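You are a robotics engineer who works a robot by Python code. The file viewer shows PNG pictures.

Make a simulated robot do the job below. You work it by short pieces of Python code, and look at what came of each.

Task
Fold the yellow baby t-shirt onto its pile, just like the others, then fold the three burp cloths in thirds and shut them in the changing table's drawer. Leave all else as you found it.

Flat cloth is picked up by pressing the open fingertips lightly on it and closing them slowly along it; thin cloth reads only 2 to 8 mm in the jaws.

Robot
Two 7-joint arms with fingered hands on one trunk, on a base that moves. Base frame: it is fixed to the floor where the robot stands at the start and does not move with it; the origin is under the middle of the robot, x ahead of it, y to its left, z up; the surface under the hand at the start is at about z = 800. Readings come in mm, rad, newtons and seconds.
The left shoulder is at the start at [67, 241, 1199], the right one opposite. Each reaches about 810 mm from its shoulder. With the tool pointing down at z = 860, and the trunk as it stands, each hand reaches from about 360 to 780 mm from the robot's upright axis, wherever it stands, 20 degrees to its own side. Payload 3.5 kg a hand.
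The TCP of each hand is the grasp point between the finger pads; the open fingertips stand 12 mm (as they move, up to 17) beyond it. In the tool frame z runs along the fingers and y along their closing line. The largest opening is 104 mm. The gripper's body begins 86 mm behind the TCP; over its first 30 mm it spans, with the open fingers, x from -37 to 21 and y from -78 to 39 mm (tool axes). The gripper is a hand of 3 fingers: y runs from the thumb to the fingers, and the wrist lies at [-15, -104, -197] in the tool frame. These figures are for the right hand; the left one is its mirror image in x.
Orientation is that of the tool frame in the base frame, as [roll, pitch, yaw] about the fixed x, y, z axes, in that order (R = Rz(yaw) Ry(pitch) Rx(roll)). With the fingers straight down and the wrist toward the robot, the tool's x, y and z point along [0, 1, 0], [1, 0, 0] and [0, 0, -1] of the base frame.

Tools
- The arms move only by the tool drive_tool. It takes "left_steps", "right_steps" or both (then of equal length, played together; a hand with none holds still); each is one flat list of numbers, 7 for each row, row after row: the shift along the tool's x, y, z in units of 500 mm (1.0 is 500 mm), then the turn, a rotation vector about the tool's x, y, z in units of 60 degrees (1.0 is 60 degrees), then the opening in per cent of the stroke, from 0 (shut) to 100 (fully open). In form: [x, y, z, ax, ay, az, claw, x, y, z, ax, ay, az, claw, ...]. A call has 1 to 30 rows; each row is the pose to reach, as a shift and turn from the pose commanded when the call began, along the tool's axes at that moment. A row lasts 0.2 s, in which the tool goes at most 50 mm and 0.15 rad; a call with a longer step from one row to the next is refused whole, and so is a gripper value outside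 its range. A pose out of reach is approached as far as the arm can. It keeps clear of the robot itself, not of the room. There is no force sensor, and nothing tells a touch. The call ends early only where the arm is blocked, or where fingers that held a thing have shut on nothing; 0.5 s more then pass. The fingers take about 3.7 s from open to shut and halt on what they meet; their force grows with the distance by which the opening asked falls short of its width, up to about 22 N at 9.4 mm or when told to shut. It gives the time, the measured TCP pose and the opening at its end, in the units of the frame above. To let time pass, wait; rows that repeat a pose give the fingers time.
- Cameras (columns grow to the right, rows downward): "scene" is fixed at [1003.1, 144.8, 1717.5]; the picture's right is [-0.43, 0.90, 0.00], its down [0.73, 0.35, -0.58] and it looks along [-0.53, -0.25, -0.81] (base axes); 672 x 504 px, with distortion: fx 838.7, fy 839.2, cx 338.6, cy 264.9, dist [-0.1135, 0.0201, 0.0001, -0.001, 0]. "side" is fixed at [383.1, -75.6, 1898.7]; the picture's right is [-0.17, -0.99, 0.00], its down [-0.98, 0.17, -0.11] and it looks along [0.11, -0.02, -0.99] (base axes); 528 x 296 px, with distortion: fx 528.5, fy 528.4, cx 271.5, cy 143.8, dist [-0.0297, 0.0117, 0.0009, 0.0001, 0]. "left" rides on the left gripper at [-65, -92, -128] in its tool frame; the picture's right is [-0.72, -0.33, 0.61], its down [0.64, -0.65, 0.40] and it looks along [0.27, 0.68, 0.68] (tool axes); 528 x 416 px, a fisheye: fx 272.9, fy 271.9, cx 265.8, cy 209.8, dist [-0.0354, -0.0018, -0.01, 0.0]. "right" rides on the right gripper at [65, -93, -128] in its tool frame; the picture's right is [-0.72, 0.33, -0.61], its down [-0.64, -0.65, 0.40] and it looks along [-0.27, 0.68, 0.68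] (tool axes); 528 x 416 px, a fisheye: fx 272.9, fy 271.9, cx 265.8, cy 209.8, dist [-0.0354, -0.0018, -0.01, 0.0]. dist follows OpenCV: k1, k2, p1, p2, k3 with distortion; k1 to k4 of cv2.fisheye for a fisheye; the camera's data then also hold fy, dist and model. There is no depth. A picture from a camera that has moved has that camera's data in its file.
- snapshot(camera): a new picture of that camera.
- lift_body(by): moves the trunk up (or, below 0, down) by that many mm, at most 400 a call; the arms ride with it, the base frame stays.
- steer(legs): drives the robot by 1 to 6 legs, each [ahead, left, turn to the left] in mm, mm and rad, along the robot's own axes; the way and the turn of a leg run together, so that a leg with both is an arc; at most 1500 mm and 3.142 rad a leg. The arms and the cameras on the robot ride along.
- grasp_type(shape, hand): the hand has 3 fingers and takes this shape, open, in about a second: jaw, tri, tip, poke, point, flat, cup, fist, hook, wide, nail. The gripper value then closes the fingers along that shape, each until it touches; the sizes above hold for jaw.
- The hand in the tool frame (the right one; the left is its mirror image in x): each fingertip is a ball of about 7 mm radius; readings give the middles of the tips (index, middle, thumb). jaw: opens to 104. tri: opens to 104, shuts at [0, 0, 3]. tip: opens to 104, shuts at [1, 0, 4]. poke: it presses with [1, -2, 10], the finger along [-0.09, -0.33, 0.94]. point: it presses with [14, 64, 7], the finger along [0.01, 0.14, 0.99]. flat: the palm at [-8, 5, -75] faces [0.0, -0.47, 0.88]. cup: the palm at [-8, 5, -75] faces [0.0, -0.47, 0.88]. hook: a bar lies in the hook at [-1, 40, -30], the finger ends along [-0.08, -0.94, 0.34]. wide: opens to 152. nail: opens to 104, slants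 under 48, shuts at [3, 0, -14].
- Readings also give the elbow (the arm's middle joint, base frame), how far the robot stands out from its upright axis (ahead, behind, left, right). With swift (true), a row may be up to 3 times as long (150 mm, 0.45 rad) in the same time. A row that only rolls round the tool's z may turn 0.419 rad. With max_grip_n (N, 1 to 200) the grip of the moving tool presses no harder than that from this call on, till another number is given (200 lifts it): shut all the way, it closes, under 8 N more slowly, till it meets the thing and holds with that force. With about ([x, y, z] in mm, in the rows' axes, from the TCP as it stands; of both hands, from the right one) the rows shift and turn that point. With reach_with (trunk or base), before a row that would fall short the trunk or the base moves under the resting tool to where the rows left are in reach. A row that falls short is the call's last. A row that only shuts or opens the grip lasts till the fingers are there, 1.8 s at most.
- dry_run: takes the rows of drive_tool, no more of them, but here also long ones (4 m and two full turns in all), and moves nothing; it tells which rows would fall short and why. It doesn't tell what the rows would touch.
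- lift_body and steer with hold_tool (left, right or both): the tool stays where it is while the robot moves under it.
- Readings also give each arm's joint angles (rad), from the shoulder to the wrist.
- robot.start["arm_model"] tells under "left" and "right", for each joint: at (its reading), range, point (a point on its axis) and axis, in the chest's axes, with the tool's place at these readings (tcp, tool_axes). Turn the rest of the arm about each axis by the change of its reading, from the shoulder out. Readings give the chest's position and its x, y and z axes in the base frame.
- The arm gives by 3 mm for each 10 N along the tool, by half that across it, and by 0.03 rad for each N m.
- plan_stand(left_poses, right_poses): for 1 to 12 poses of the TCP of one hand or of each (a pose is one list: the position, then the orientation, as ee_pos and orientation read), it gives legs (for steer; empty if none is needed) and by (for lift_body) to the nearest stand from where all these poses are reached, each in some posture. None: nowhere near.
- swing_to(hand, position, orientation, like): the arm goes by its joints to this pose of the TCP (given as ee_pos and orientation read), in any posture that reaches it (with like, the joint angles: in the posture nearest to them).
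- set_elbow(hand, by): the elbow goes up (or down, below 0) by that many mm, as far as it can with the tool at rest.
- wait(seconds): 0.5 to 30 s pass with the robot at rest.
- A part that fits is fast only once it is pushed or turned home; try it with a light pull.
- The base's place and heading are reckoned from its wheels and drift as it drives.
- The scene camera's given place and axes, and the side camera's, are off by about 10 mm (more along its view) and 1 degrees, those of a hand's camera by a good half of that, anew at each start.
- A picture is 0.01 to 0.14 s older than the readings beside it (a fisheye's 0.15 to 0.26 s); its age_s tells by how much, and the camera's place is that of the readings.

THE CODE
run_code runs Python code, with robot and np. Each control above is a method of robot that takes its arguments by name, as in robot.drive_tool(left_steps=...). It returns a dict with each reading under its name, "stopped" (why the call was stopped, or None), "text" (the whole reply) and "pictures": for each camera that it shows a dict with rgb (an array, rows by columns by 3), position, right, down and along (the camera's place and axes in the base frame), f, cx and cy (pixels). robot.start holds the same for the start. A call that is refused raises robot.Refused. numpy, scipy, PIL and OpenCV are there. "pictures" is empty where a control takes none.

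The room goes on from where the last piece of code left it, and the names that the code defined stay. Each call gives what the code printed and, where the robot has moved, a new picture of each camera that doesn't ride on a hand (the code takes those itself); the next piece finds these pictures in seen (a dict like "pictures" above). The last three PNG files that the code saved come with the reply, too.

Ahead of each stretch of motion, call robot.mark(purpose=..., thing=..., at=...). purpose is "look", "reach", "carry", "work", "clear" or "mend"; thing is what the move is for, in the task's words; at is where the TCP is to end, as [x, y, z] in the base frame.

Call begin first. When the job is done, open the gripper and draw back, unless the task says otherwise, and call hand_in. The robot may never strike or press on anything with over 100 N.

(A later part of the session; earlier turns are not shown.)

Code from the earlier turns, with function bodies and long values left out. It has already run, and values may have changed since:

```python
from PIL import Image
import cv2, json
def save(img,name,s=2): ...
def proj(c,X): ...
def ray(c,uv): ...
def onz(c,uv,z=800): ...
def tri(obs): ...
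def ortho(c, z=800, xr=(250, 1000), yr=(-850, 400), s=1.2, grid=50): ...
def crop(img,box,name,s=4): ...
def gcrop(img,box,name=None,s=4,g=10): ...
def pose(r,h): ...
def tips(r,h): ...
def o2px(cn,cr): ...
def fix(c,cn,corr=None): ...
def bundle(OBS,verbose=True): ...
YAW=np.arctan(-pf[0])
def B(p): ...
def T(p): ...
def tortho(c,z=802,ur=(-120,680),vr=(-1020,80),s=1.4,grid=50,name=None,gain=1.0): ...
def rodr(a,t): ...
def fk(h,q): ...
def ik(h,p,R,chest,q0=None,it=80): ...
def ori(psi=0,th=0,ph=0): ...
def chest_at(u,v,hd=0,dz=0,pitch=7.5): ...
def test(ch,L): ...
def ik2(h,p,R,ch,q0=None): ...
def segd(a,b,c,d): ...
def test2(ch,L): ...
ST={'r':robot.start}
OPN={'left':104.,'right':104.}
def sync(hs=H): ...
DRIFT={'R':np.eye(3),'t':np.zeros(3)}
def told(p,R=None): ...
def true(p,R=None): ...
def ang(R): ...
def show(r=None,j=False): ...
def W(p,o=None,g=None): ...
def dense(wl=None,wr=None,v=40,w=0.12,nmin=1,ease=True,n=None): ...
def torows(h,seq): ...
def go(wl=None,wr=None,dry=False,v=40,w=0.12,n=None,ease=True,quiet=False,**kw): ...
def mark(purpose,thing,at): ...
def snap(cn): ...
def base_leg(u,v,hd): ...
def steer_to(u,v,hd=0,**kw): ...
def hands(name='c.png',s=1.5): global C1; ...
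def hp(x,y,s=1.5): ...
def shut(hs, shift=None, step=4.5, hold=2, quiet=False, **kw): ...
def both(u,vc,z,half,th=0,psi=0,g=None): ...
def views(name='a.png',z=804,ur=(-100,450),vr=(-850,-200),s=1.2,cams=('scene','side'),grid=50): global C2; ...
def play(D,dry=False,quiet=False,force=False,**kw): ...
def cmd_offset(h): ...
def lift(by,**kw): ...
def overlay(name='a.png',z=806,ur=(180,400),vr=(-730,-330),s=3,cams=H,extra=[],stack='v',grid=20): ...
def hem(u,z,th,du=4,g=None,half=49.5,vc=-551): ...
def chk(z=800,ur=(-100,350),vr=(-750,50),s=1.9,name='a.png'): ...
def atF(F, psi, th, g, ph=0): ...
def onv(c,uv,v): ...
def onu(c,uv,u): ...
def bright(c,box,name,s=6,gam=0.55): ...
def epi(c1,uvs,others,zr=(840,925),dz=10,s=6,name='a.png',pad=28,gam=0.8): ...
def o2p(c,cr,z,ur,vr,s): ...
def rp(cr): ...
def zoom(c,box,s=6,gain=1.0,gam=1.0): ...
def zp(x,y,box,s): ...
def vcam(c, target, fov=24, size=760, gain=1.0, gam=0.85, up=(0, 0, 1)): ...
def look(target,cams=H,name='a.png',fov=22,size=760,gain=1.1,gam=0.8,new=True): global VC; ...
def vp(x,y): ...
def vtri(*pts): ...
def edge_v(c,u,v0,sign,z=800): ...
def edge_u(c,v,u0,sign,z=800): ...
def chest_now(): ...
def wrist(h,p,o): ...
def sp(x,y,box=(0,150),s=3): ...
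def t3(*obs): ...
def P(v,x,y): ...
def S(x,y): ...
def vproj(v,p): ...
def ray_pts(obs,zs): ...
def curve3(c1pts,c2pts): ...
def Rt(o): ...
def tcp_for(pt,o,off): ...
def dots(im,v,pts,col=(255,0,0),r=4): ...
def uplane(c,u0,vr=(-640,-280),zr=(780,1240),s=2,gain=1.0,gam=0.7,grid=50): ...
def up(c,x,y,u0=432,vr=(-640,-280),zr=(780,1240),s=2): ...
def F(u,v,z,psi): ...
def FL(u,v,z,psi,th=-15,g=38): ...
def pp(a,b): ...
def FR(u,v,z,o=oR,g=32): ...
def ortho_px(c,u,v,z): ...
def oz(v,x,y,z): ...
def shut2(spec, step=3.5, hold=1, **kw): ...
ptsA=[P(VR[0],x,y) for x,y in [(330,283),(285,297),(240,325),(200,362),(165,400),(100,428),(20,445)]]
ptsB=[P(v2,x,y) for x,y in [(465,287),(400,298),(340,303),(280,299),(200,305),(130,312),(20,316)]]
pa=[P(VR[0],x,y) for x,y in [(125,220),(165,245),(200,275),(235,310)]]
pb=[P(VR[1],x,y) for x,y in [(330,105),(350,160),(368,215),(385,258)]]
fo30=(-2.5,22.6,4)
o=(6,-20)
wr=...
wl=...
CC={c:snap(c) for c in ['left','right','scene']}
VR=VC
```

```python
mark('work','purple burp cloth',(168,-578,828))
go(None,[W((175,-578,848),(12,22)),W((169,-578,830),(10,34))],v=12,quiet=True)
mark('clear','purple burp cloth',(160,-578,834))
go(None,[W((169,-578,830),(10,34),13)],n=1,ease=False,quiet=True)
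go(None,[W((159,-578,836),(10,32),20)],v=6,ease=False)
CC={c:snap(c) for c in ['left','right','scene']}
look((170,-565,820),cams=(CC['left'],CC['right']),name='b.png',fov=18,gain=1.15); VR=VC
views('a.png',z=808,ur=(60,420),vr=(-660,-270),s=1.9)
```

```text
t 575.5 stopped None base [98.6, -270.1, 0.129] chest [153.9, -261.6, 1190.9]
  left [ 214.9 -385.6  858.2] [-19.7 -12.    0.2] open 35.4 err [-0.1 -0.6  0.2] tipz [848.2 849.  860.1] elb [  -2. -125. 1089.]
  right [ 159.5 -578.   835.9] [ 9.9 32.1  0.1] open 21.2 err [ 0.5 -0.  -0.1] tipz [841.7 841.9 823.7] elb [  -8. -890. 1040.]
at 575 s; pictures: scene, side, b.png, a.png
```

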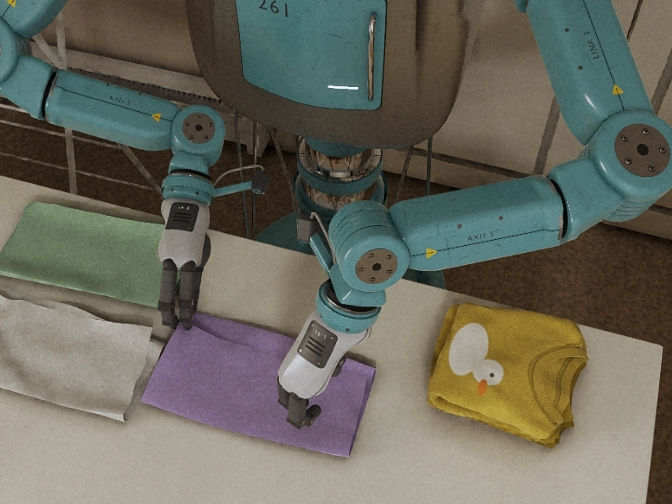

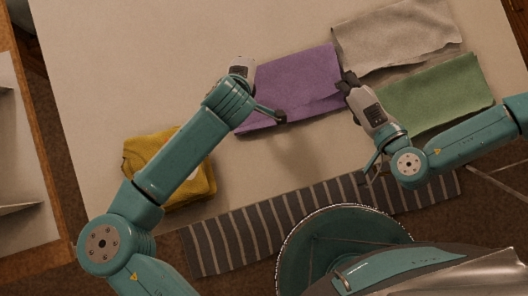

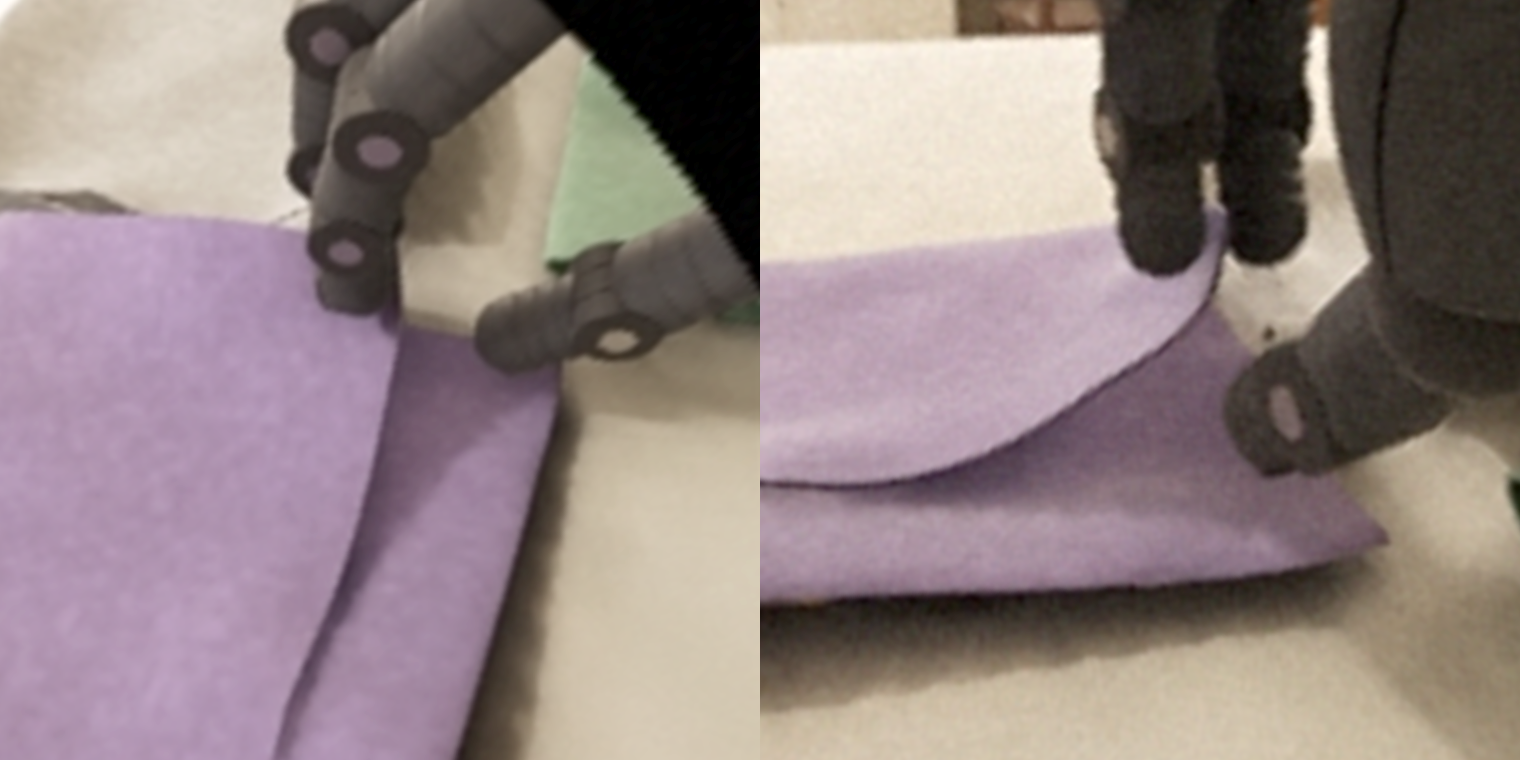

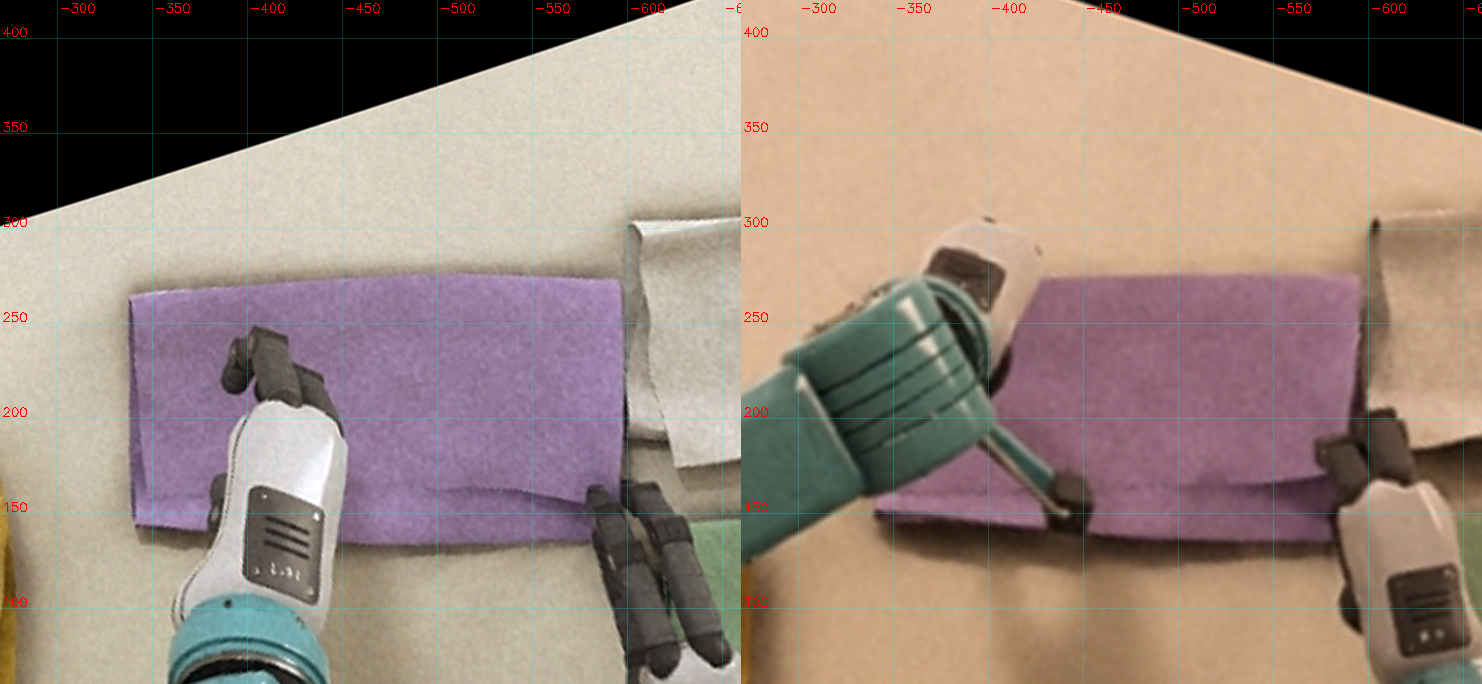

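```python
mark('mend','purple burp cloth',(159,-578,836))
r=robot.grasp_type(shape='point',hand='right'); ST['r']=r; OPN['right']=100
show(j=True)
CC={c:snap(c) for c in ['left','right','scene']}
look((170,-565,825),cams=(CC['left'],CC['right']),name='b.png',fov=22,gain=1.15); VR=VC
views('a.png',z=808,ur=(60,420),vr=(-660,-270),s=1.9)
```

```text
t 577.1 stopped None base [98.6, -270.1, 0.129] chest [153.9, -261.6, 1190.9]
  left [ 214.8 -385.6  858.3] [-19.7 -12.    0.2] open 35.4 err [-0.2 -0.6  0.3] tipz [848.3 849.1 860.2] elb [  -2. -125. 1089.]
     q [1.293, 0.649, -1.382, 1.716, 0.939, -1.222, 0.752] [[-6.0, 25.1, 4.9], [10.7, 24.9, 4.1], [-0.3, -24.7, 3.3]]
  right [ 159.1 -578.   836.1] [ 9.9 32.1  0.1] open 0.0 err [0.1 0.  0.1] tipz [870.6 876.  877.2] elb [  -9. -890. 1040.]
     q [1.18, 0.511, -1.923, 2.054, -0.374, -1.459, 1.817] [[14.0, 63.6, -0.8], [-10.0, -7.8, -52.0], [18.1, 34.1, -27.1]]
at 577 s; pictures: scene, side, b.png, a.png
```

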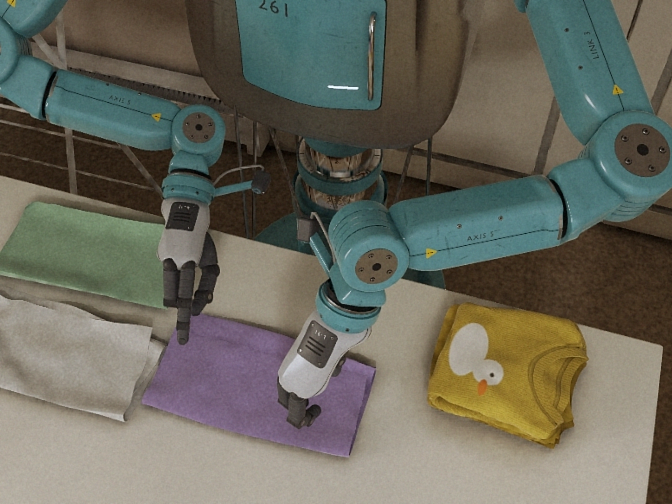

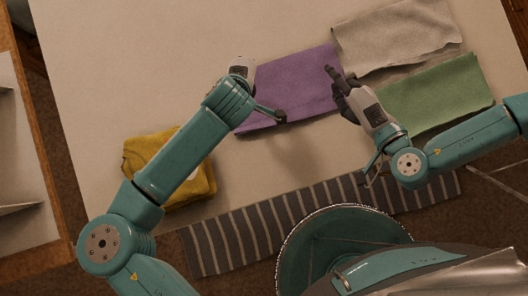

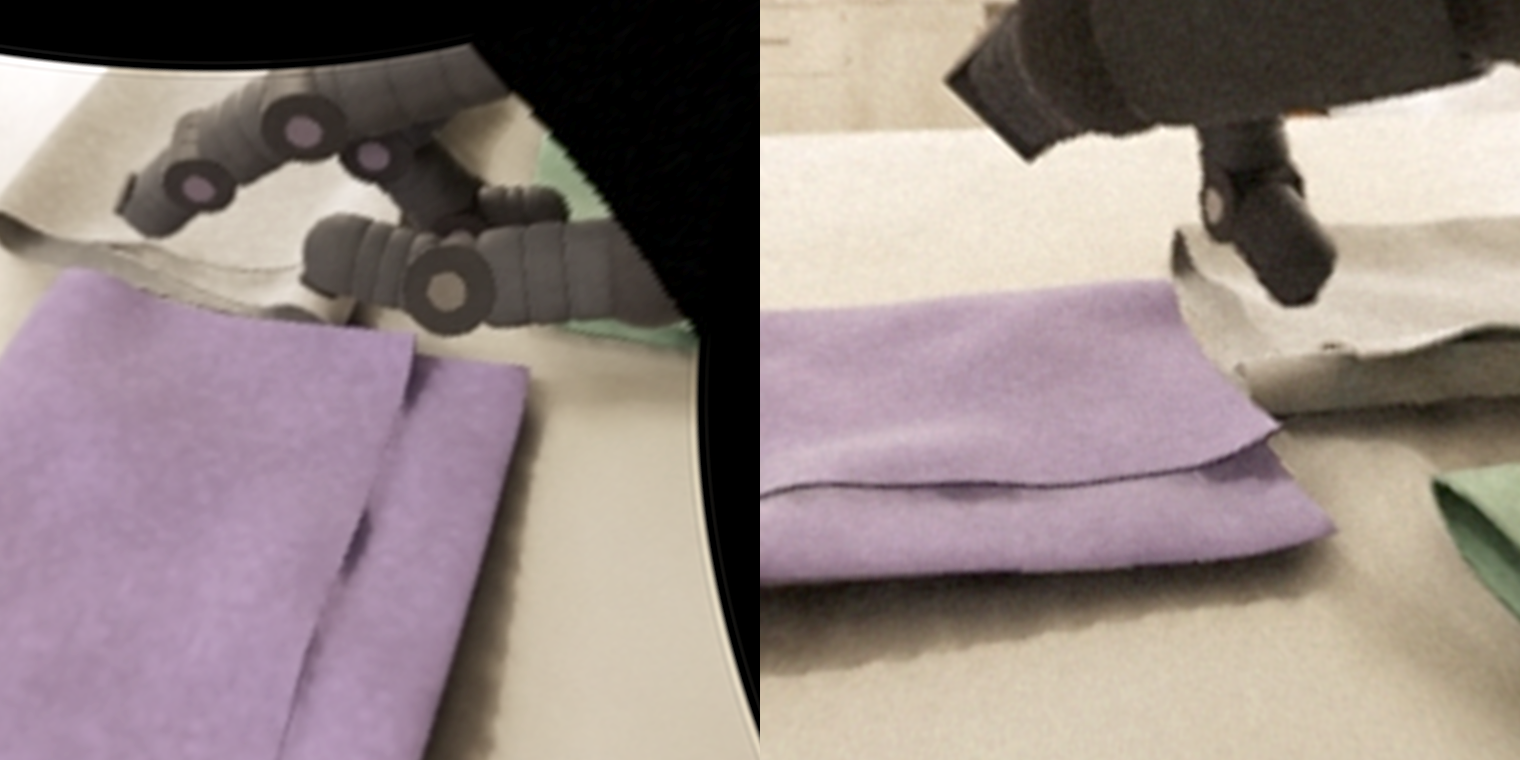

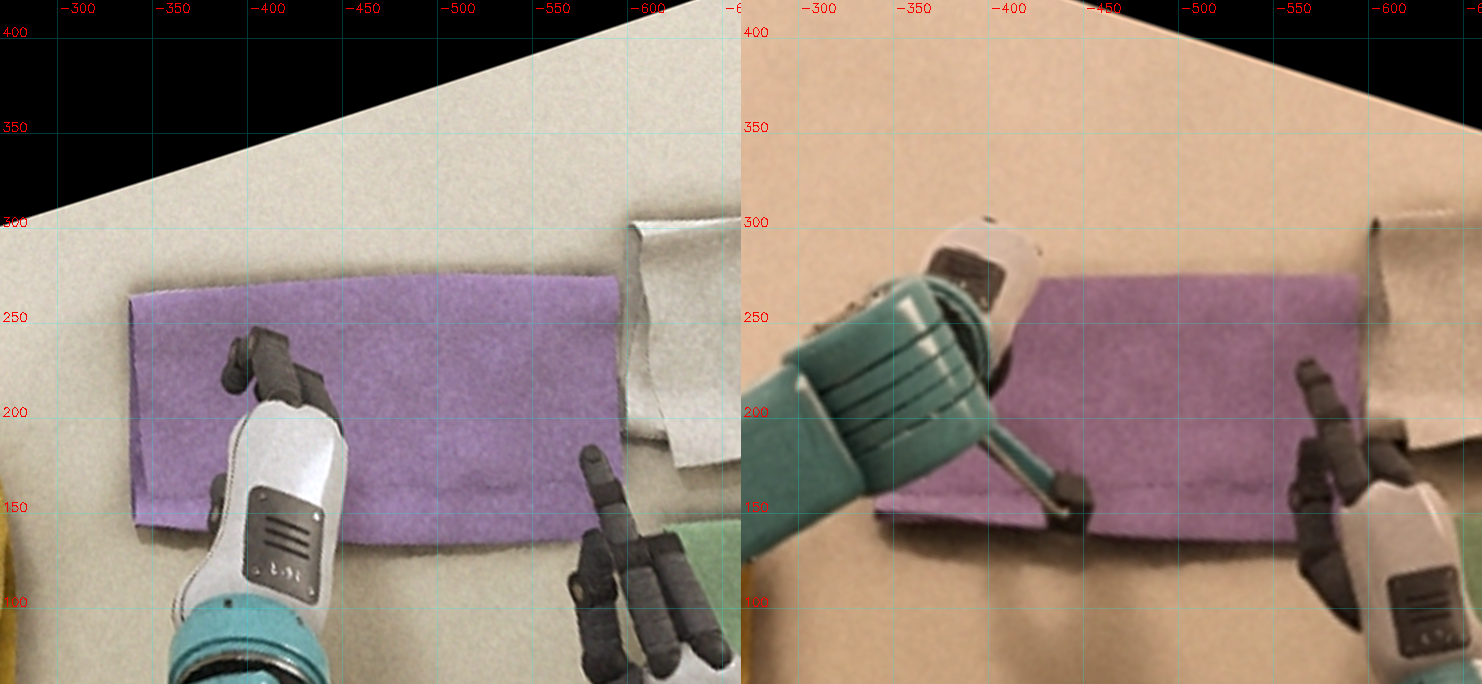

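```python
print(ST['r']['text'][:3000])
print({k:v for k,v in robot.start['arm_model']['right'].items()} if isinstance(robot.start['arm_model']['right'],dict) else robot.start['arm_model']['right'])
test2(chest_now(),[('now',(214.8,-385.6,858),(-20,-12),(159,-578,836),(10,32)),('a',(346,-357,812),(-8,0),(348,-566,812),(10,0)),('b',(80,-366,912),(-12,-2),(80,-554,912),(12,-2))])
```

```text
time_s: 577.1
left_ee_pos: [606.0, -59.7, 858.3]
left_orientation: [-2.932, -0.003, 1.362]
left_opening: 35.4
left_shape: jaw
left_fingertips: [[-6.0, 25.1, 4.9], [10.7, 24.9, 4.1], [-0.3, -24.7, 3.3]]
left_joint angles: [1.293, 0.649, -1.382, 1.716, 0.939, -1.222, 0.752]
left_elbow: [356.0, 169.0, 1089.0]
right_ee_pos: [576.8, -257.9, 836.1]
right_orientation: [2.581, -0.002, 1.881]
right_opening: 0.0
right_shape: point
right_fingertips: [[14.0, 63.6, -0.8], [-10.0, -7.8, -52.0], [18.1, 34.1, -27.1]]
right_joint angles: [1.18, 0.511, -1.923, 2.054, -0.374, -1.459, 1.817]
right_elbow: [452.0, -590.0, 1040.1]
trunk travel left (down, up): [-286.0, 468.0]
robot x, y, heading: [98.6, -270.1, 0.129]
stands out: [590.0, 240.0, 470.0, 430.0]
chest position: [153.9, -261.6, 1190.9]
chest axes: [[0.9816, 0.13, -0.1398], [-0.1312, 0.9914, 0.0], [0.1385, 0.0183, 0.9902]]
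{'at': array([ 0.40788,  0.45344, -0.14905,  2.49477,  0.39671, -2.00172,
        0.49288]), 'range': array([[-1.15192,  2.96706],
       [-0.40143,  2.56563],
       [-2.56563,  2.56563],
       [ 0.03491,  2.51327],
       [-2.86234,  2.86234],
       [-2.00713,  2.00713],
       [-3.00197,  3.00197]]), 'point': array([[  20. , -173.5,    0. ],
       [  20. , -240.5,    0. ],
       [  52.3, -280.2,  -74.7],
       [ 154.4, -368.8, -239.3],
       [ 206.7, -335. , -169.5],
       [ 259.4, -253.6,   -6.9],
       [ 297.9, -253.6,  -46.1]]), 'axis': array([[ 0.        , -1.        ,  0.        ],
       [-0.91794071,  0.        , -0.39671759],
       [ 0.35660667, -0.43800819, -0.82521543],
       [-0.03550047, -0.88901178,  0.45650605],
       [ 0.27799097,  0.42998603,  0.85897208],
       [ 0.33818645, -0.88076471,  0.33148672],
       [ 0.70077878,  0.00059998, -0.7133784 ]]), 'slides': [False, False, False, False, False, False, False], 'tcp': array([ 388.6, -238.4, -188.8]), 'tool_axes': array([[-0.0007,  1.    ,  0.0001],
       [ 0.9915,  0.0007,  0.1304],
       [ 0.1304,  0.0002, -0.9915]])}
now | l e0 [0.7, 0.1, -0.3, 1.7, 0.3, -1.7, 0.1] el[-66, -254, 942] | r e0 [0.1, 0.2, -0.7, 2.1, -0.6, -0.9, 0.8] el[-226, -815, 890] gap 202
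a | l e0 [0.8, 0.1, -0.4, 1.1, 0.2, -1.1, 0.2] el[-25, -259, 976] | r e0 [1.2, 0.1, -1.2, 0.9, 0.6, -1.0, 0.7] el[28, -767, 1050] gap 209
b | l e0 [0.3, 0.2, -0.3, 2.5, 0.2, -2.0, 0.3] el[-164, -231, 900] | r e0 [0.8, 0.3, -1.0, 2.3, 0.3, -1.9, 1.0] el[-47, -823, 963] gap 188
at 577 s; pictures: none, as the robot has not moved
```

```python
sc=snap('scene'); sd=snap('side')
a=cv2.resize(np.clip(sc['rgb'][0:320,150:520]*1.7,0,255).astype(np.uint8),None,fx=2.6,fy=2.6,interpolation=cv2.INTER_CUBIC)
Image.fromarray(a).save('a.png')
b=cv2.resize(np.clip(sd['rgb'][110:296,200:528]*1.7,0,255).astype(np.uint8),None,fx=4.5,fy=4.5,interpolation=cv2.INTER_CUBIC)
Image.fromarray(b).save('b.png')
print(T(sc['position']),T(sd['position']))
for z in [300,500,600,700,800,900]:
    print(z,np.round((proj(sc,B(np.array([-316,-525,z],float)))-[150,0])*2.6),np.round((proj(sc,B(np.array([-216,-525,z],float)))-[150,0])*2.6))
```

```text
[ 627.6380666  -238.29030301 1711.52066125] [  -7.44612755 -377.97798512 1895.20450504]
300 [498. 713.] [459. 815.]
500 [499. 552.] [456. 660.]
600 [500. 459.] [455. 569.]
700 [502. 355.] [453. 467.]
800 [503. 240.] [451. 353.]
900 [504. 110.] [449. 223.]
at 577 s; pictures: a.png, b.png
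```

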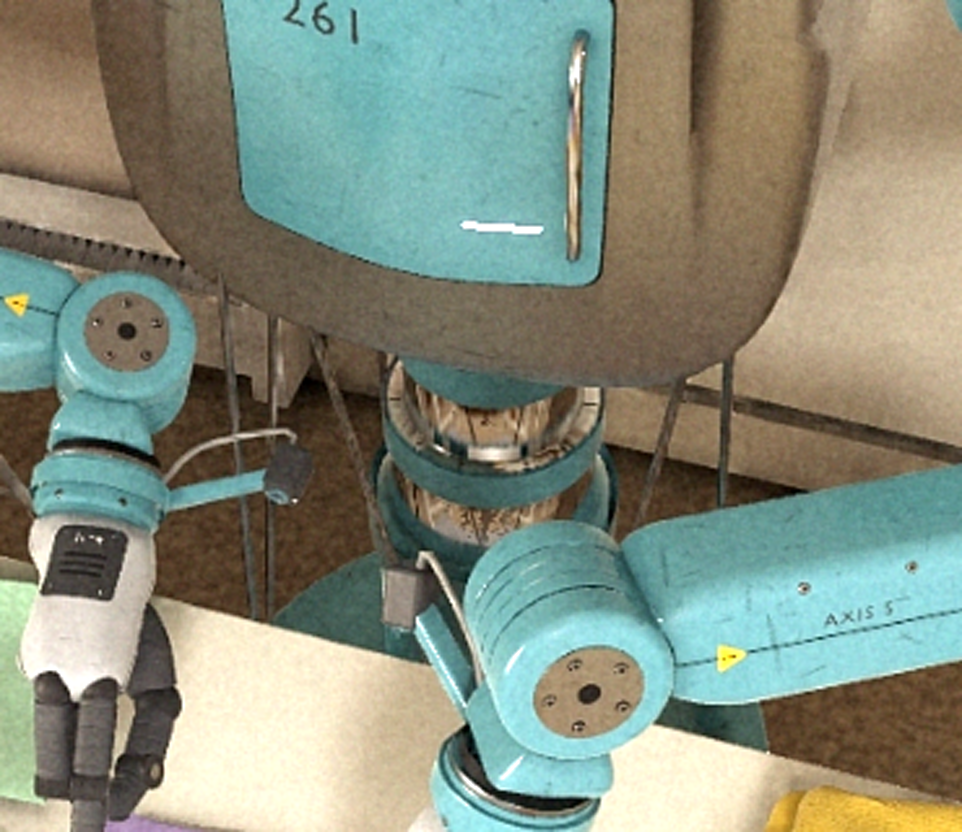

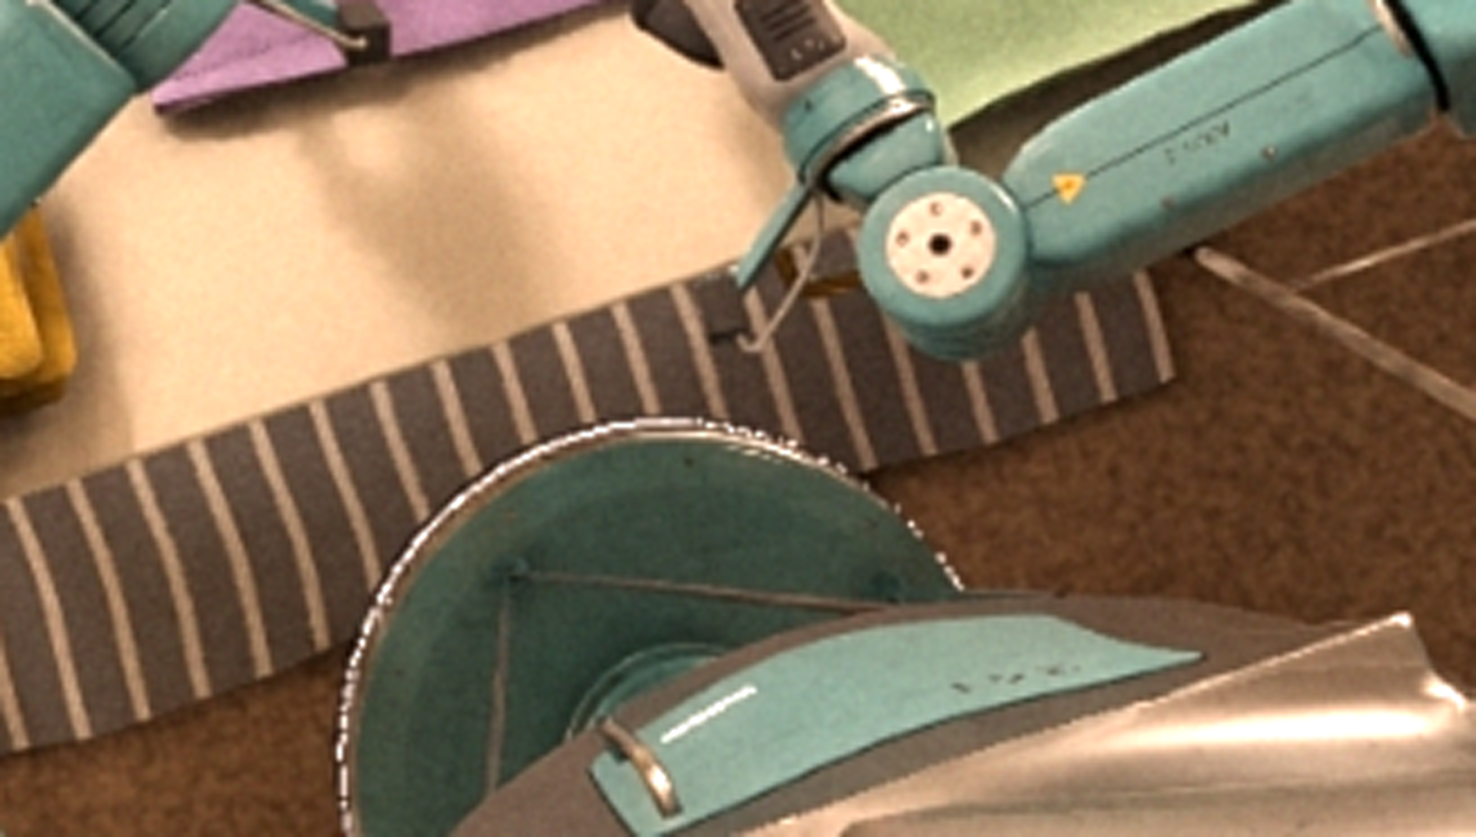

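```python
def stand_now():
    x,y,a=ST['r']['robot x, y, heading']; p=T(true([x,y,0])); return p[0],p[1],np.degrees(a-YAW)
def shifted(ws,st):
    if not ws: return None
    u0,v0,h0=stand_now(); a=np.radians(h0-st[2]); Rz=np.array([[np.cos(a),-np.sin(a)],[np.sin(a),np.cos(a)]])
    out=[]
    for p,o,g in ws:
        q=np.array([u0,v0])+Rz@(p[:2]-np.array(st[:2])); out.append(W((q[0],q[1],p[2]-(st[3] if len(st)>3 else 0)),(o[0]+h0-st[2],)+tuple(o[1:]),g))
    return out
def dryat(st,wl,wr,v=45):
    return go(shifted(wl,st),shifted(wr,st),dry=True,v=v,w=0.14)
print(stand_now())
for st in [(-415,-470,0),(-415,-445,0),(-430,-430,0)]:
    for ps in (0,12):
        print('--',st,ps)
        dryat(st,None,[W((0,-660,860),(ps,35),30),W((-50,-690,770),(ps,42),30),W((-25,-695,715),(ps,42),30),W((-120,-695,715),(ps,32),0),W((-245,-695,715),(ps,26),0)])
```

```text
(np.float64(-316.35756558720453), np.float64(-525.4761714281086), np.float64(-0.37280410986805723))
-- (-415, -470, 0) 0
28 rows: every row is in reach
-- (-415, -470, 0) 12
28 rows: every row is in reach
-- (-415, -445, 0) 0
28 rows: every row is in reach
-- (-415, -445, 0) 12
28 rows: every row is in reach
-- (-430, -430, 0) 0
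28 rows: every row is in reach
-- (-430, -430, 0) 12
28 rows: every row is in reach
at 577 s; pictures: scene, side
```

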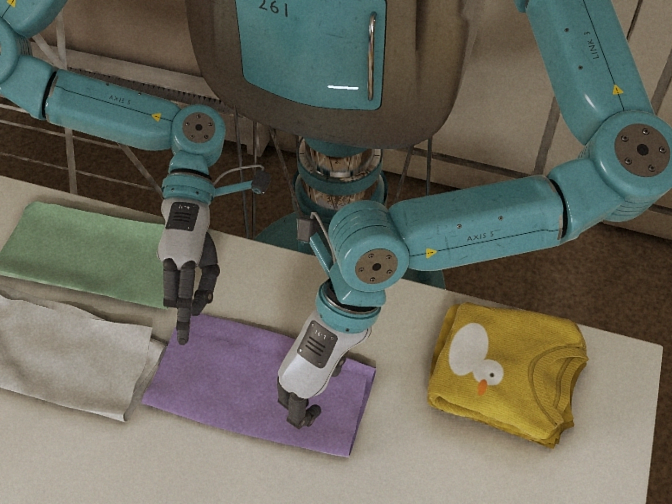

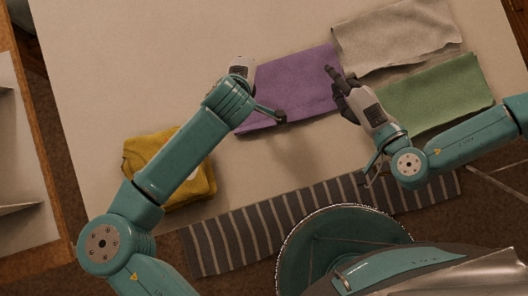

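```python
st=(-415,-455,0)
D=dense(None,shifted([W((0,-660,860),(6,35),30),W((-25,-695,715),(6,42),30)],st),v=45,w=0.14)
r=robot.dry_run(right_steps=torows('right',D['right'])); print(r['text']); print([k for k in r])
for st in [(-415,-470,0),(-415,-450,0),(-415,-450,-6)]:
    print('--',st)
    print('purple'); dryat(st,[W((236,-362,830),(-8,0),30),W((236,-362,813),(-8,0),30),W((190,-362,950),(-8,0),30),W((-130,-520,900),(-8,0),30),W((-150,-520,790),(-8,0),30),W((-65,-520,675),(-8,0),30)],
               [W((244,-572,830),(10,0),30),W((244,-572,813),(10,0),30),W((198,-572,950),(10,0),30),W((-122,-730,900),(10,0),30),W((-142,-730,790),(10,0),30),W((-57,-730,675),(10,0),30)])
    for ps in (-15,-25,-35):
        print('green',ps); dryat(st,[W((125,-648,860),(ps,0),30),W((125,-648,813),(ps,0),30),W((100,-630,950),(ps,0),30),W((-130,-520,900),(ps,0),30),W((-65,-520,685),(ps,0),30)],
               [W((125,-848,860),(0,0),30),W((125,-848,813),(0,0),30),W((100,-830,950),(0,0),30),W((-130,-720,900),(0,0),30),W((-65,-720,685),(0,0),30)])
```

```text
every row is in reach
right fingertips at the last pose, as now bent (base frame): [[559.0, -433.0, 758.0], [479.0, -477.0, 748.0], [519.0, -439.0, 758.0]]
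['stopped', 'text', 'every row is in reach', 'right fingertips at the last pose, as now bent (base frame)', 'pictures']
-- (-415, -470, 0)
purple
39 rows: left hand would fall short: row 22, 23, 24, 25, 26, 27, 28, 29, 30 (row 22: the arm would meet the robot's body; short by 12.0 mm and 0.0 rad; another posture of the arm reaches the last pose; with reach_with the robot looks for a place from which the rows are in reach)
right hand would fall short: row 22, 23, 24, 25, 26, 27, 28 (row 22: joint 4 at its end (1 is at the shoulder); short by 73.0 mm and 0.0 rad; another posture of the arm reaches the last pose; with reach_with the robot looks for a place from which the rows are in reach)
green -15
38 rows: left hand would fall short: row 23, 24, 25, 26, 27, 28, 29, 30 (row 23: the arm would meet the robot's body; short by 26.0 mm and 0.0 rad; the last pose is in reach with the trunk moved by 50.0 mm; with reach_with the robot looks for a place from which the rows are in reach)
right hand would fall short: row 21, 22, 23, 24, 25, 26, 27, 28, 29 (row 21: joint 4 at its end (1 is at the shoulder); short by 10.0 mm and 0.0 rad; another posture of the arm reaches the last pose; with reach_with the robot looks for a place from which the rows are in reach)
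green -25
38 rows: left hand would fall short: row 23, 24, 25, 26, 27, 28, 29, 30 (row 23: the arm would meet the robot's body; short by 19.0 mm and 0.0 rad; the last pose is in reach with the trunk moved by 50.0 mm; with reach_with the robot looks for a place from which the rows are in reach)
right hand would fall short: row 21, 22, 23, 24, 25, 26, 27, 28, 29 (row 21: joint 4 at its end (1 is at the shoulder); short by 10.0 mm and 0.0 rad; another posture of the arm reaches the last pose; with reach_with the robot looks for a place from which the rows are in reach)
green -35
38 rows: left hand would fall short: row 23, 24, 25, 26, 27, 28, 29 (row 23: the arm would meet the robot's body; short by 26.0 mm and 0.0 rad; the last pose is in reach with the trunk moved by 50.0 mm; with reach_with the robot looks for a place from which the rows are in reach)
right hand would fall short: row 21, 22, 23, 24, 25, 26, 27, 28, 29 (row 21: joint 4 at its end (1 is at the shoulder); short by 10.0 mm and 0.0 rad; another posture of the arm reaches the last pose; with reach_with the robot looks for a place from which the rows are in reach)
-- (-415, -450, 0)
purple
39 rows: left hand would fall short: row 22, 23, 24, 25, 26, 27, 28, 29, 30 (row 22: the arm would meet the robot's body; short by 10.0 mm and 0.0 rad; another posture of the arm reaches the last pose; with reach_with the robot looks for a place from which the rows are in reach)
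right hand would fall short: row 22, 23, 24, 25, 26, 27, 28 (row 22: joint 4 at its end (1 is at the shoulder); short by 72.0 mm and 0.0 rad; another posture of the arm reaches the last pose; with reach_with the robot looks for a place from which the rows are in reach)
green -15
38 rows: left hand would fall short: row 14, 15, 16, 23, 24, 25, 26, 27, 28, 29, 30 (row 14: joint 2 at its end (1 is at the shoulder); short by 17.0 mm and 0.017 rad; another posture of the arm reaches the last pose; with reach_with the robot looks for a place from which the rows are in reach)
right hand would fall short: row 22, 23, 24, 25, 26, 27, 28 (row 22: joint 4 at its end (1 is at the shoulder); short by 46.0 mm and 0.0 rad; another posture of the arm reaches the last pose; with reach_with the robot looks for a place from which the rows are in reach)
green -25
38 rows: left hand would fall short: row 23, 24, 25, 26, 27, 28, 29, 30 (row 23: the arm would meet the robot's body; short by 17.0 mm and 0.0 rad; the last pose is in reach with the trunk moved by 50.0 mm; with reach_with the robot looks for a place from which the rows are in reach)
right hand would fall short: row 22, 23, 24, 25, 26, 27, 28 (row 22: joint 4 at its end (1 is at the shoulder); short by 46.0 mm and 0.0 rad; another posture of the arm reaches the last pose; with reach_with the robot looks for a place from which the rows are in reach)
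green -35
38 rows: left hand would fall short: row 23, 24, 25, 26, 27, 28, 29 (row 23: the arm would meet the robot's body; short by 19.0 mm and 0.0 rad; the last pose is in reach with the trunk moved by 50.0 mm; with reach_with the robot looks for a place from which the rows are in reach)
right hand would fall short: row 22, 23, 24, 25, 26, 27, 28 (row 22: joint 4 at its end (1 is at the shoulder); short by 46.0 mm and 0.0 rad; another posture of the arm reaches the last pose; with reach_with the robot looks for a place from which the rows are in reach)
-- (-415, -450, -6)
purple
39 rows: left hand would fall short: row 22, 23, 24, 25, 26, 27, 28, 29, 30 (row 22: the arm would meet the robot's body; short by 12.0 mm and 0.0 rad; another posture of the arm reaches the last pose; with reach_with the robot looks for a place from which the rows are in reach)
right hand would fall short: row 22, 23, 24, 25, 26, 27 (row 22: joint 4 at its end (1 is at the shoulder); short by 40.0 mm and 0.0 rad; another posture of the arm reaches the last pose; with reach_with the robot looks for a place from which the rows are in reach)
green -15
38 rows: left hand would fall short: row 23, 24, 25, 26, 27, 28, 29, 30 (row 23: the arm would meet the robot's body; short by 22.0 mm and 0.0 rad; the last pose is in reach with the trunk moved by 50.0 mm; with reach_with the robot looks for a place from which the rows are in reach)
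right hand would fall short: row 22, 23, 24, 25, 26, 27, 28 (row 22: joint 4 at its end (1 is at the shoulder); short by 24.0 mm and 0.0 rad; another posture of the arm reaches the last pose; with reach_with the robot looks for a place from which the rows are in reach)
green -25
38 rows: left hand would fall short: row 23, 24, 25, 26, 27, 28, 29, 30 (row 23: the arm would meet the robot's body; short by 17.0 mm and 0.0 rad; the last pose is in reach with the trunk moved by 50.0 mm; with reach_with the robot looks for a place from which the rows are in reach)
right hand would fall short: row 22, 23, 24, 25, 26, 27, 28 (row 22: joint 4 at its end (1 is at the shoulder); short by 24.0 mm and 0.0 rad; another posture of the arm reaches the last pose; with reach_with the robot looks for a place from which the rows are in reach)
green -35
38 rows: left hand would fall short: row 23, 24, 25, 26, 27, 28, 29 (row 23: the arm would meet the robot's body; short by 19.0 mm and 0.0 rad; another posture of the arm reaches the last pose; with reach_with the robot looks for a place from which the rows are in reach)
right hand would fall short: row 22, 23, 24, 25, 26, 27, 28 (row 22: joint 4 at its end (1 is at the shoulder); short by 24.0 mm and 0.0 rad; another posture of the arm reaches the last pose; with reach_with the robot looks for a place from which the rows are in reach)
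at 577 s; pictures: scene, side
```

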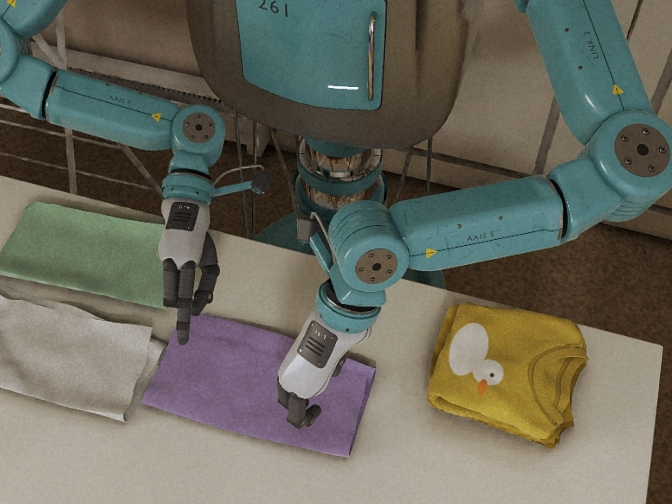

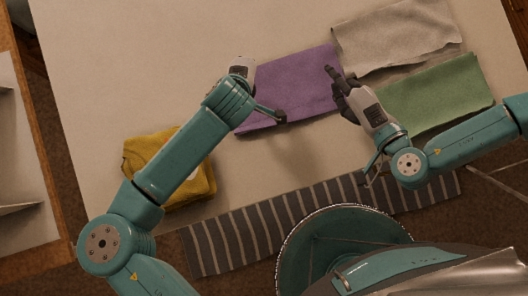

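```python
import re,io,contextlib
def dq(st,wl,wr,v=45):
    D=dense(shifted(wl,st),shifted(wr,st),v=v,w=0.14,ease=False)
    N=len(next(iter(D.values()))); idx=np.unique(np.round(np.linspace(0,N-1,min(N,30))).astype(int))
    r=robot.dry_run(**{h+'_steps':torows(h,[s[i] for i in idx]) for h,s in D.items()})
    L=[l for l in r['text'].split('\n') if 'fall short' in l]
    if not L: return 'OK'
    out=[]
    for l in L:
        m=re.match(r'(\w+) hand would fall short: row ([\d, ]+) \(row \d+: ([^;]*); short by ([\d.]+) mm and ([\d.]+)',l)
        out.append('%s rows %s/%d %s %smm %srad'%(m[1][0],m[2].split(', ')[0]+'-'+m[2].split(', ')[-1],len(idx),m[3][:28],m[4],m[5]) if m else l)
    return ' | '.join(out)
def lay(vl,vr,psl,psr,zf=675,uf=-60):
    f=lambda v,ps,du:[W((-45+du,v,935),(ps,-15),30),W((-100+du,v,860),(ps,-24),30),W((-140+du,v,zf+110),(ps,-20),30),W((-95+du,v,zf+65),(ps,-8),30),W((uf+du,v,zf+15),(ps,0),30),W((uf+du,v,zf),(ps,0),30)]
    return f(vl,psl,0),f(vr,psr,0)
for st in [(-430,-470,0),(-430,-500,0),(-450,-470,0),(-450,-500,0),(-450,-480,-10),(-430,-480,-10),(-450,-500,-8)]:
    a,b=lay(-500,-710,-8,10)
    print(st,'purple',dq(st,[W((236,-362,813),(-8,0),30),W((190,-362,945),(-8,0),30)]+a,[W((244,-572,813),(10,0),30),W((198,-572,945),(10,0),30)]+b))
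    for ps in (-15,-28):
        a,b=lay(-500,-700,ps,0,zf=685)
        print('      green',ps,dq(st,[W((125,-648,813),(ps,0),30),W((100,-630,945),(ps,0),30)]+a,[W((125,-848,813),(0,0),30),W((100,-830,945),(0,0),30)]+b))
    print('      pull',dq(st,None,[W((0,-660,860),(6,35),30),W((-50,-690,770),(6,42),30),W((-25,-695,715),(6,42),30),W((-120,-695,715),(6,32),0),W((-255,-695,715),(6,26),0)]))
```

```text
(-430, -470, 0) purple OK
      green -15 OK
      green -28 OK
      pull OK
(-430, -500, 0) purple OK
      green -15 OK
      green -28 OK
      pull OK
(-450, -470, 0) purple OK
      green -15 l rows 11-15/30 joint 2 at its end (1 is at  6.0mm 0.0rad
      green -28 l rows 13-13/30 joint 2 at its end (1 is at  5.0mm 0.017rad
      pull OK
(-450, -500, 0) purple OK
      green -15 OK
      green -28 OK
      pull OK
(-450, -480, -10) purple r rows 12-14/30 the arm is stretched 4.0mm 0.052rad
      green -15 OK
      green -28 OK
      pull OK
(-430, -480, -10) purple OK
      green -15 OK
      green -28 OK
      pull OK
(-450, -500, -8) purple r rows 12-14/30 the arm is stretched 5.0mm 0.035rad
      green -15 OK
      green -28 OK
      pull OK
at 577 s; pictures: scene, side
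```

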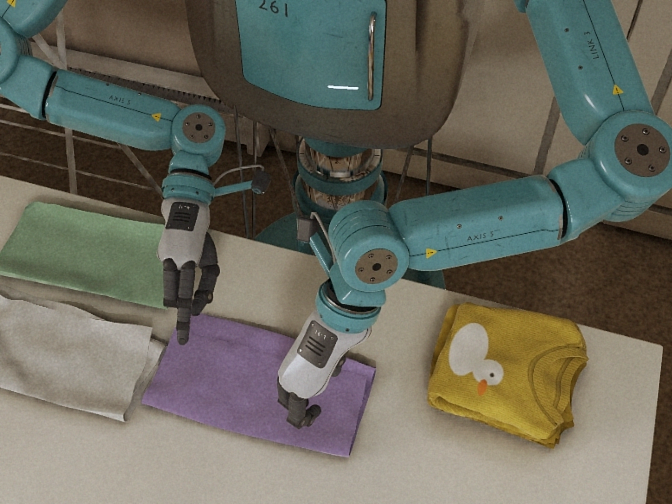

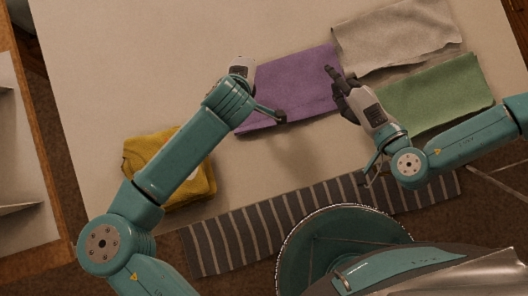

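```python
mark('reach',"changing table's drawer",(-80,-690,800))
r=steer_to(-435,-470,0,hold_tool='left')
wr=[W((-20,-590,842),(8,36)),W((-85,-688,800),(6,42))]
go(None,wr,v=40)
hands()
```

```text
[-118.822   55.09     0.007]
t 580.5 stopped None base [-19.5, -226.5, 0.139] chest [30.8, -222.5, 1191.5]
  left [ 217.1 -383.7  858.4] [-19.8 -12.1   0.1] open 35.4 err [0. 0. 0.] tipz [848.3 849.2 860.4] elb [ -70. -199. 1102.]
  right [  43.1 -519.2  836.1] [10.4 32.1  0.1] open 95.9 err [0. 0. 0.] tipz [870.1 881.  874.8] elb [-123. -832. 1040.]
stand [-427.5 -466.3    0. ] 0.2001536852627665
t 582.3 stopped None base [-19.5, -226.4, 0.139] chest [30.7, -222.3, 1191.8]
  left [ 216.9 -383.3  858.2] [-19.8 -12.1   0.1] open 35.4 err [-0.1  0.4 -0.2] tipz [848.1 849.  860.2] elb [ -70. -199. 1102.]
  right [ -85.1 -688.2  800.5] [ 6.3 41.9 -0.3] open 95.9 err [-0.1 -0.2  0.5] tipz [842.8 838.7 840.6] elb [-251. -950. 1038.]
at 582 s; pictures: scene, side, c.png
```

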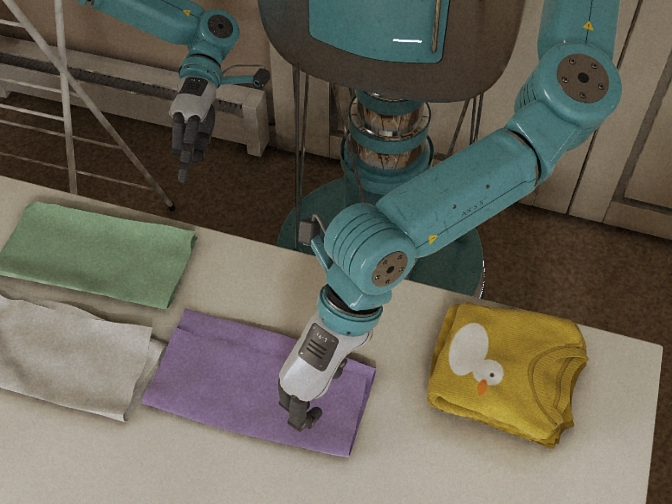

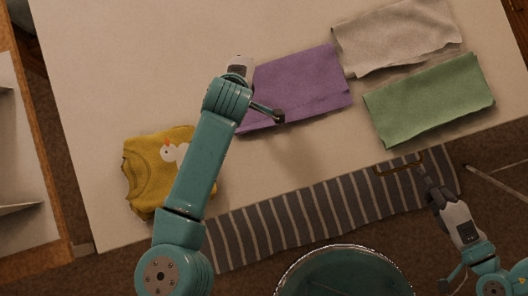

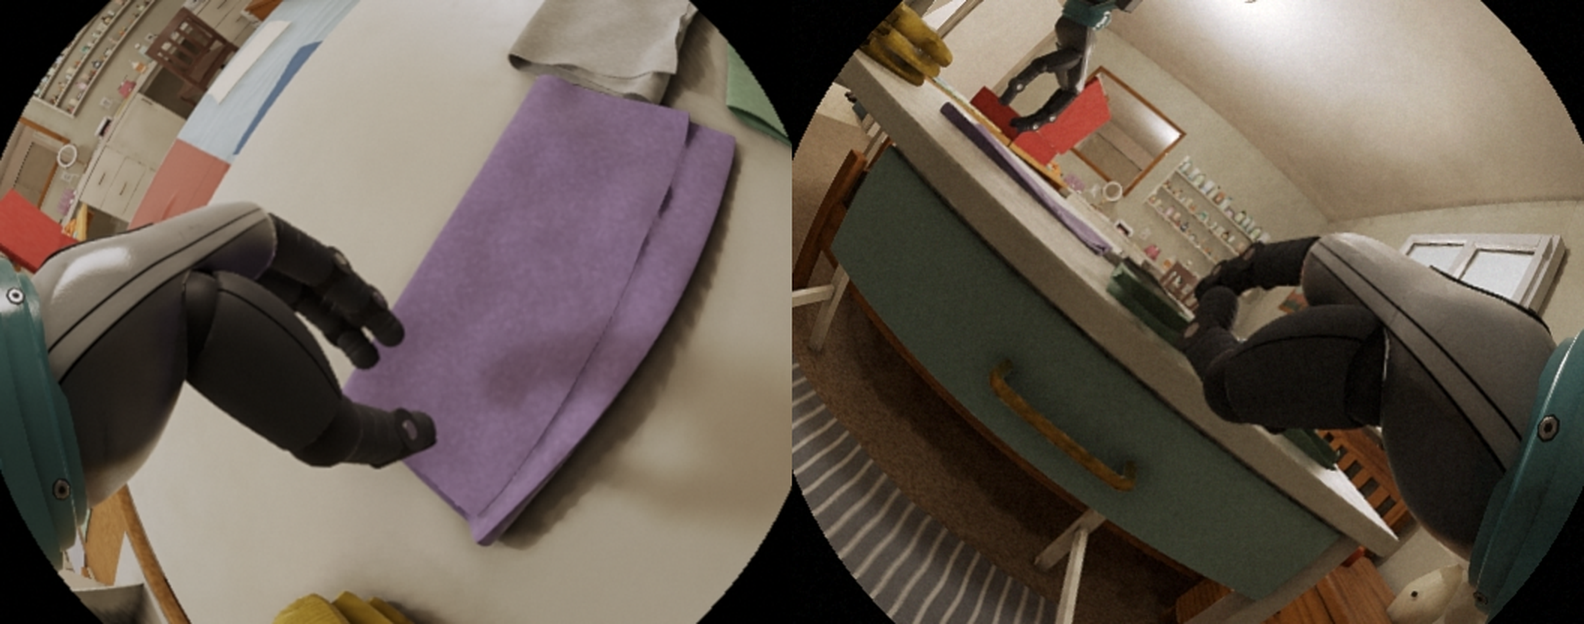

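```python
print(DRIFT)
views('a.png',z=810,ur=(-30,330),vr=(-700,-290),s=1.8,cams=('scene','left'))
CC={c:snap(c) for c in ['left','right','scene','side']}
i1,v1=vcam(CC['right'],(-10,-665,715),22,760,1.8,0.8); i2,v2=vcam(CC['side'],(-10,-665,715),4.5,760,1.7,0.9,up=(1,0,0))
Image.fromarray(np.hstack([i1,i2])).save('b.png')
i3,v3=vcam(CC['scene'],(-60,-680,842),4,760,1.7,0.9); i4,v4=vcam(CC['side'],(-60,-680,842),4,760,1.7,0.9,up=(1,0,0))
tp=T(true(tips(ST['r'],'right'))); print(tp)
Image.fromarray(np.hstack([dots(i3,v3,tp,(255,0,0)) if dots(i3,v3,tp,(255,0,0)) is not None else i3, dots(i4,v4,tp,(255,0,0)) if dots(i4,v4,tp,(255,0,0)) is not None else i4])).save('c.png')
```

```text
{'R': array([[1., 0., 0.],
       [0., 1., 0.],
       [0., 0., 1.]]), 't': array([-0.45022989,  7.00337726,  0.        ])}
[[ -41.05129067 -669.18125469  842.79963056]
 [-127.21169024 -701.56854323  838.69730337]
 [ -81.70774707 -668.97799874  840.63832524]]
at 582 s; pictures: a.png, b.png, c.png
```

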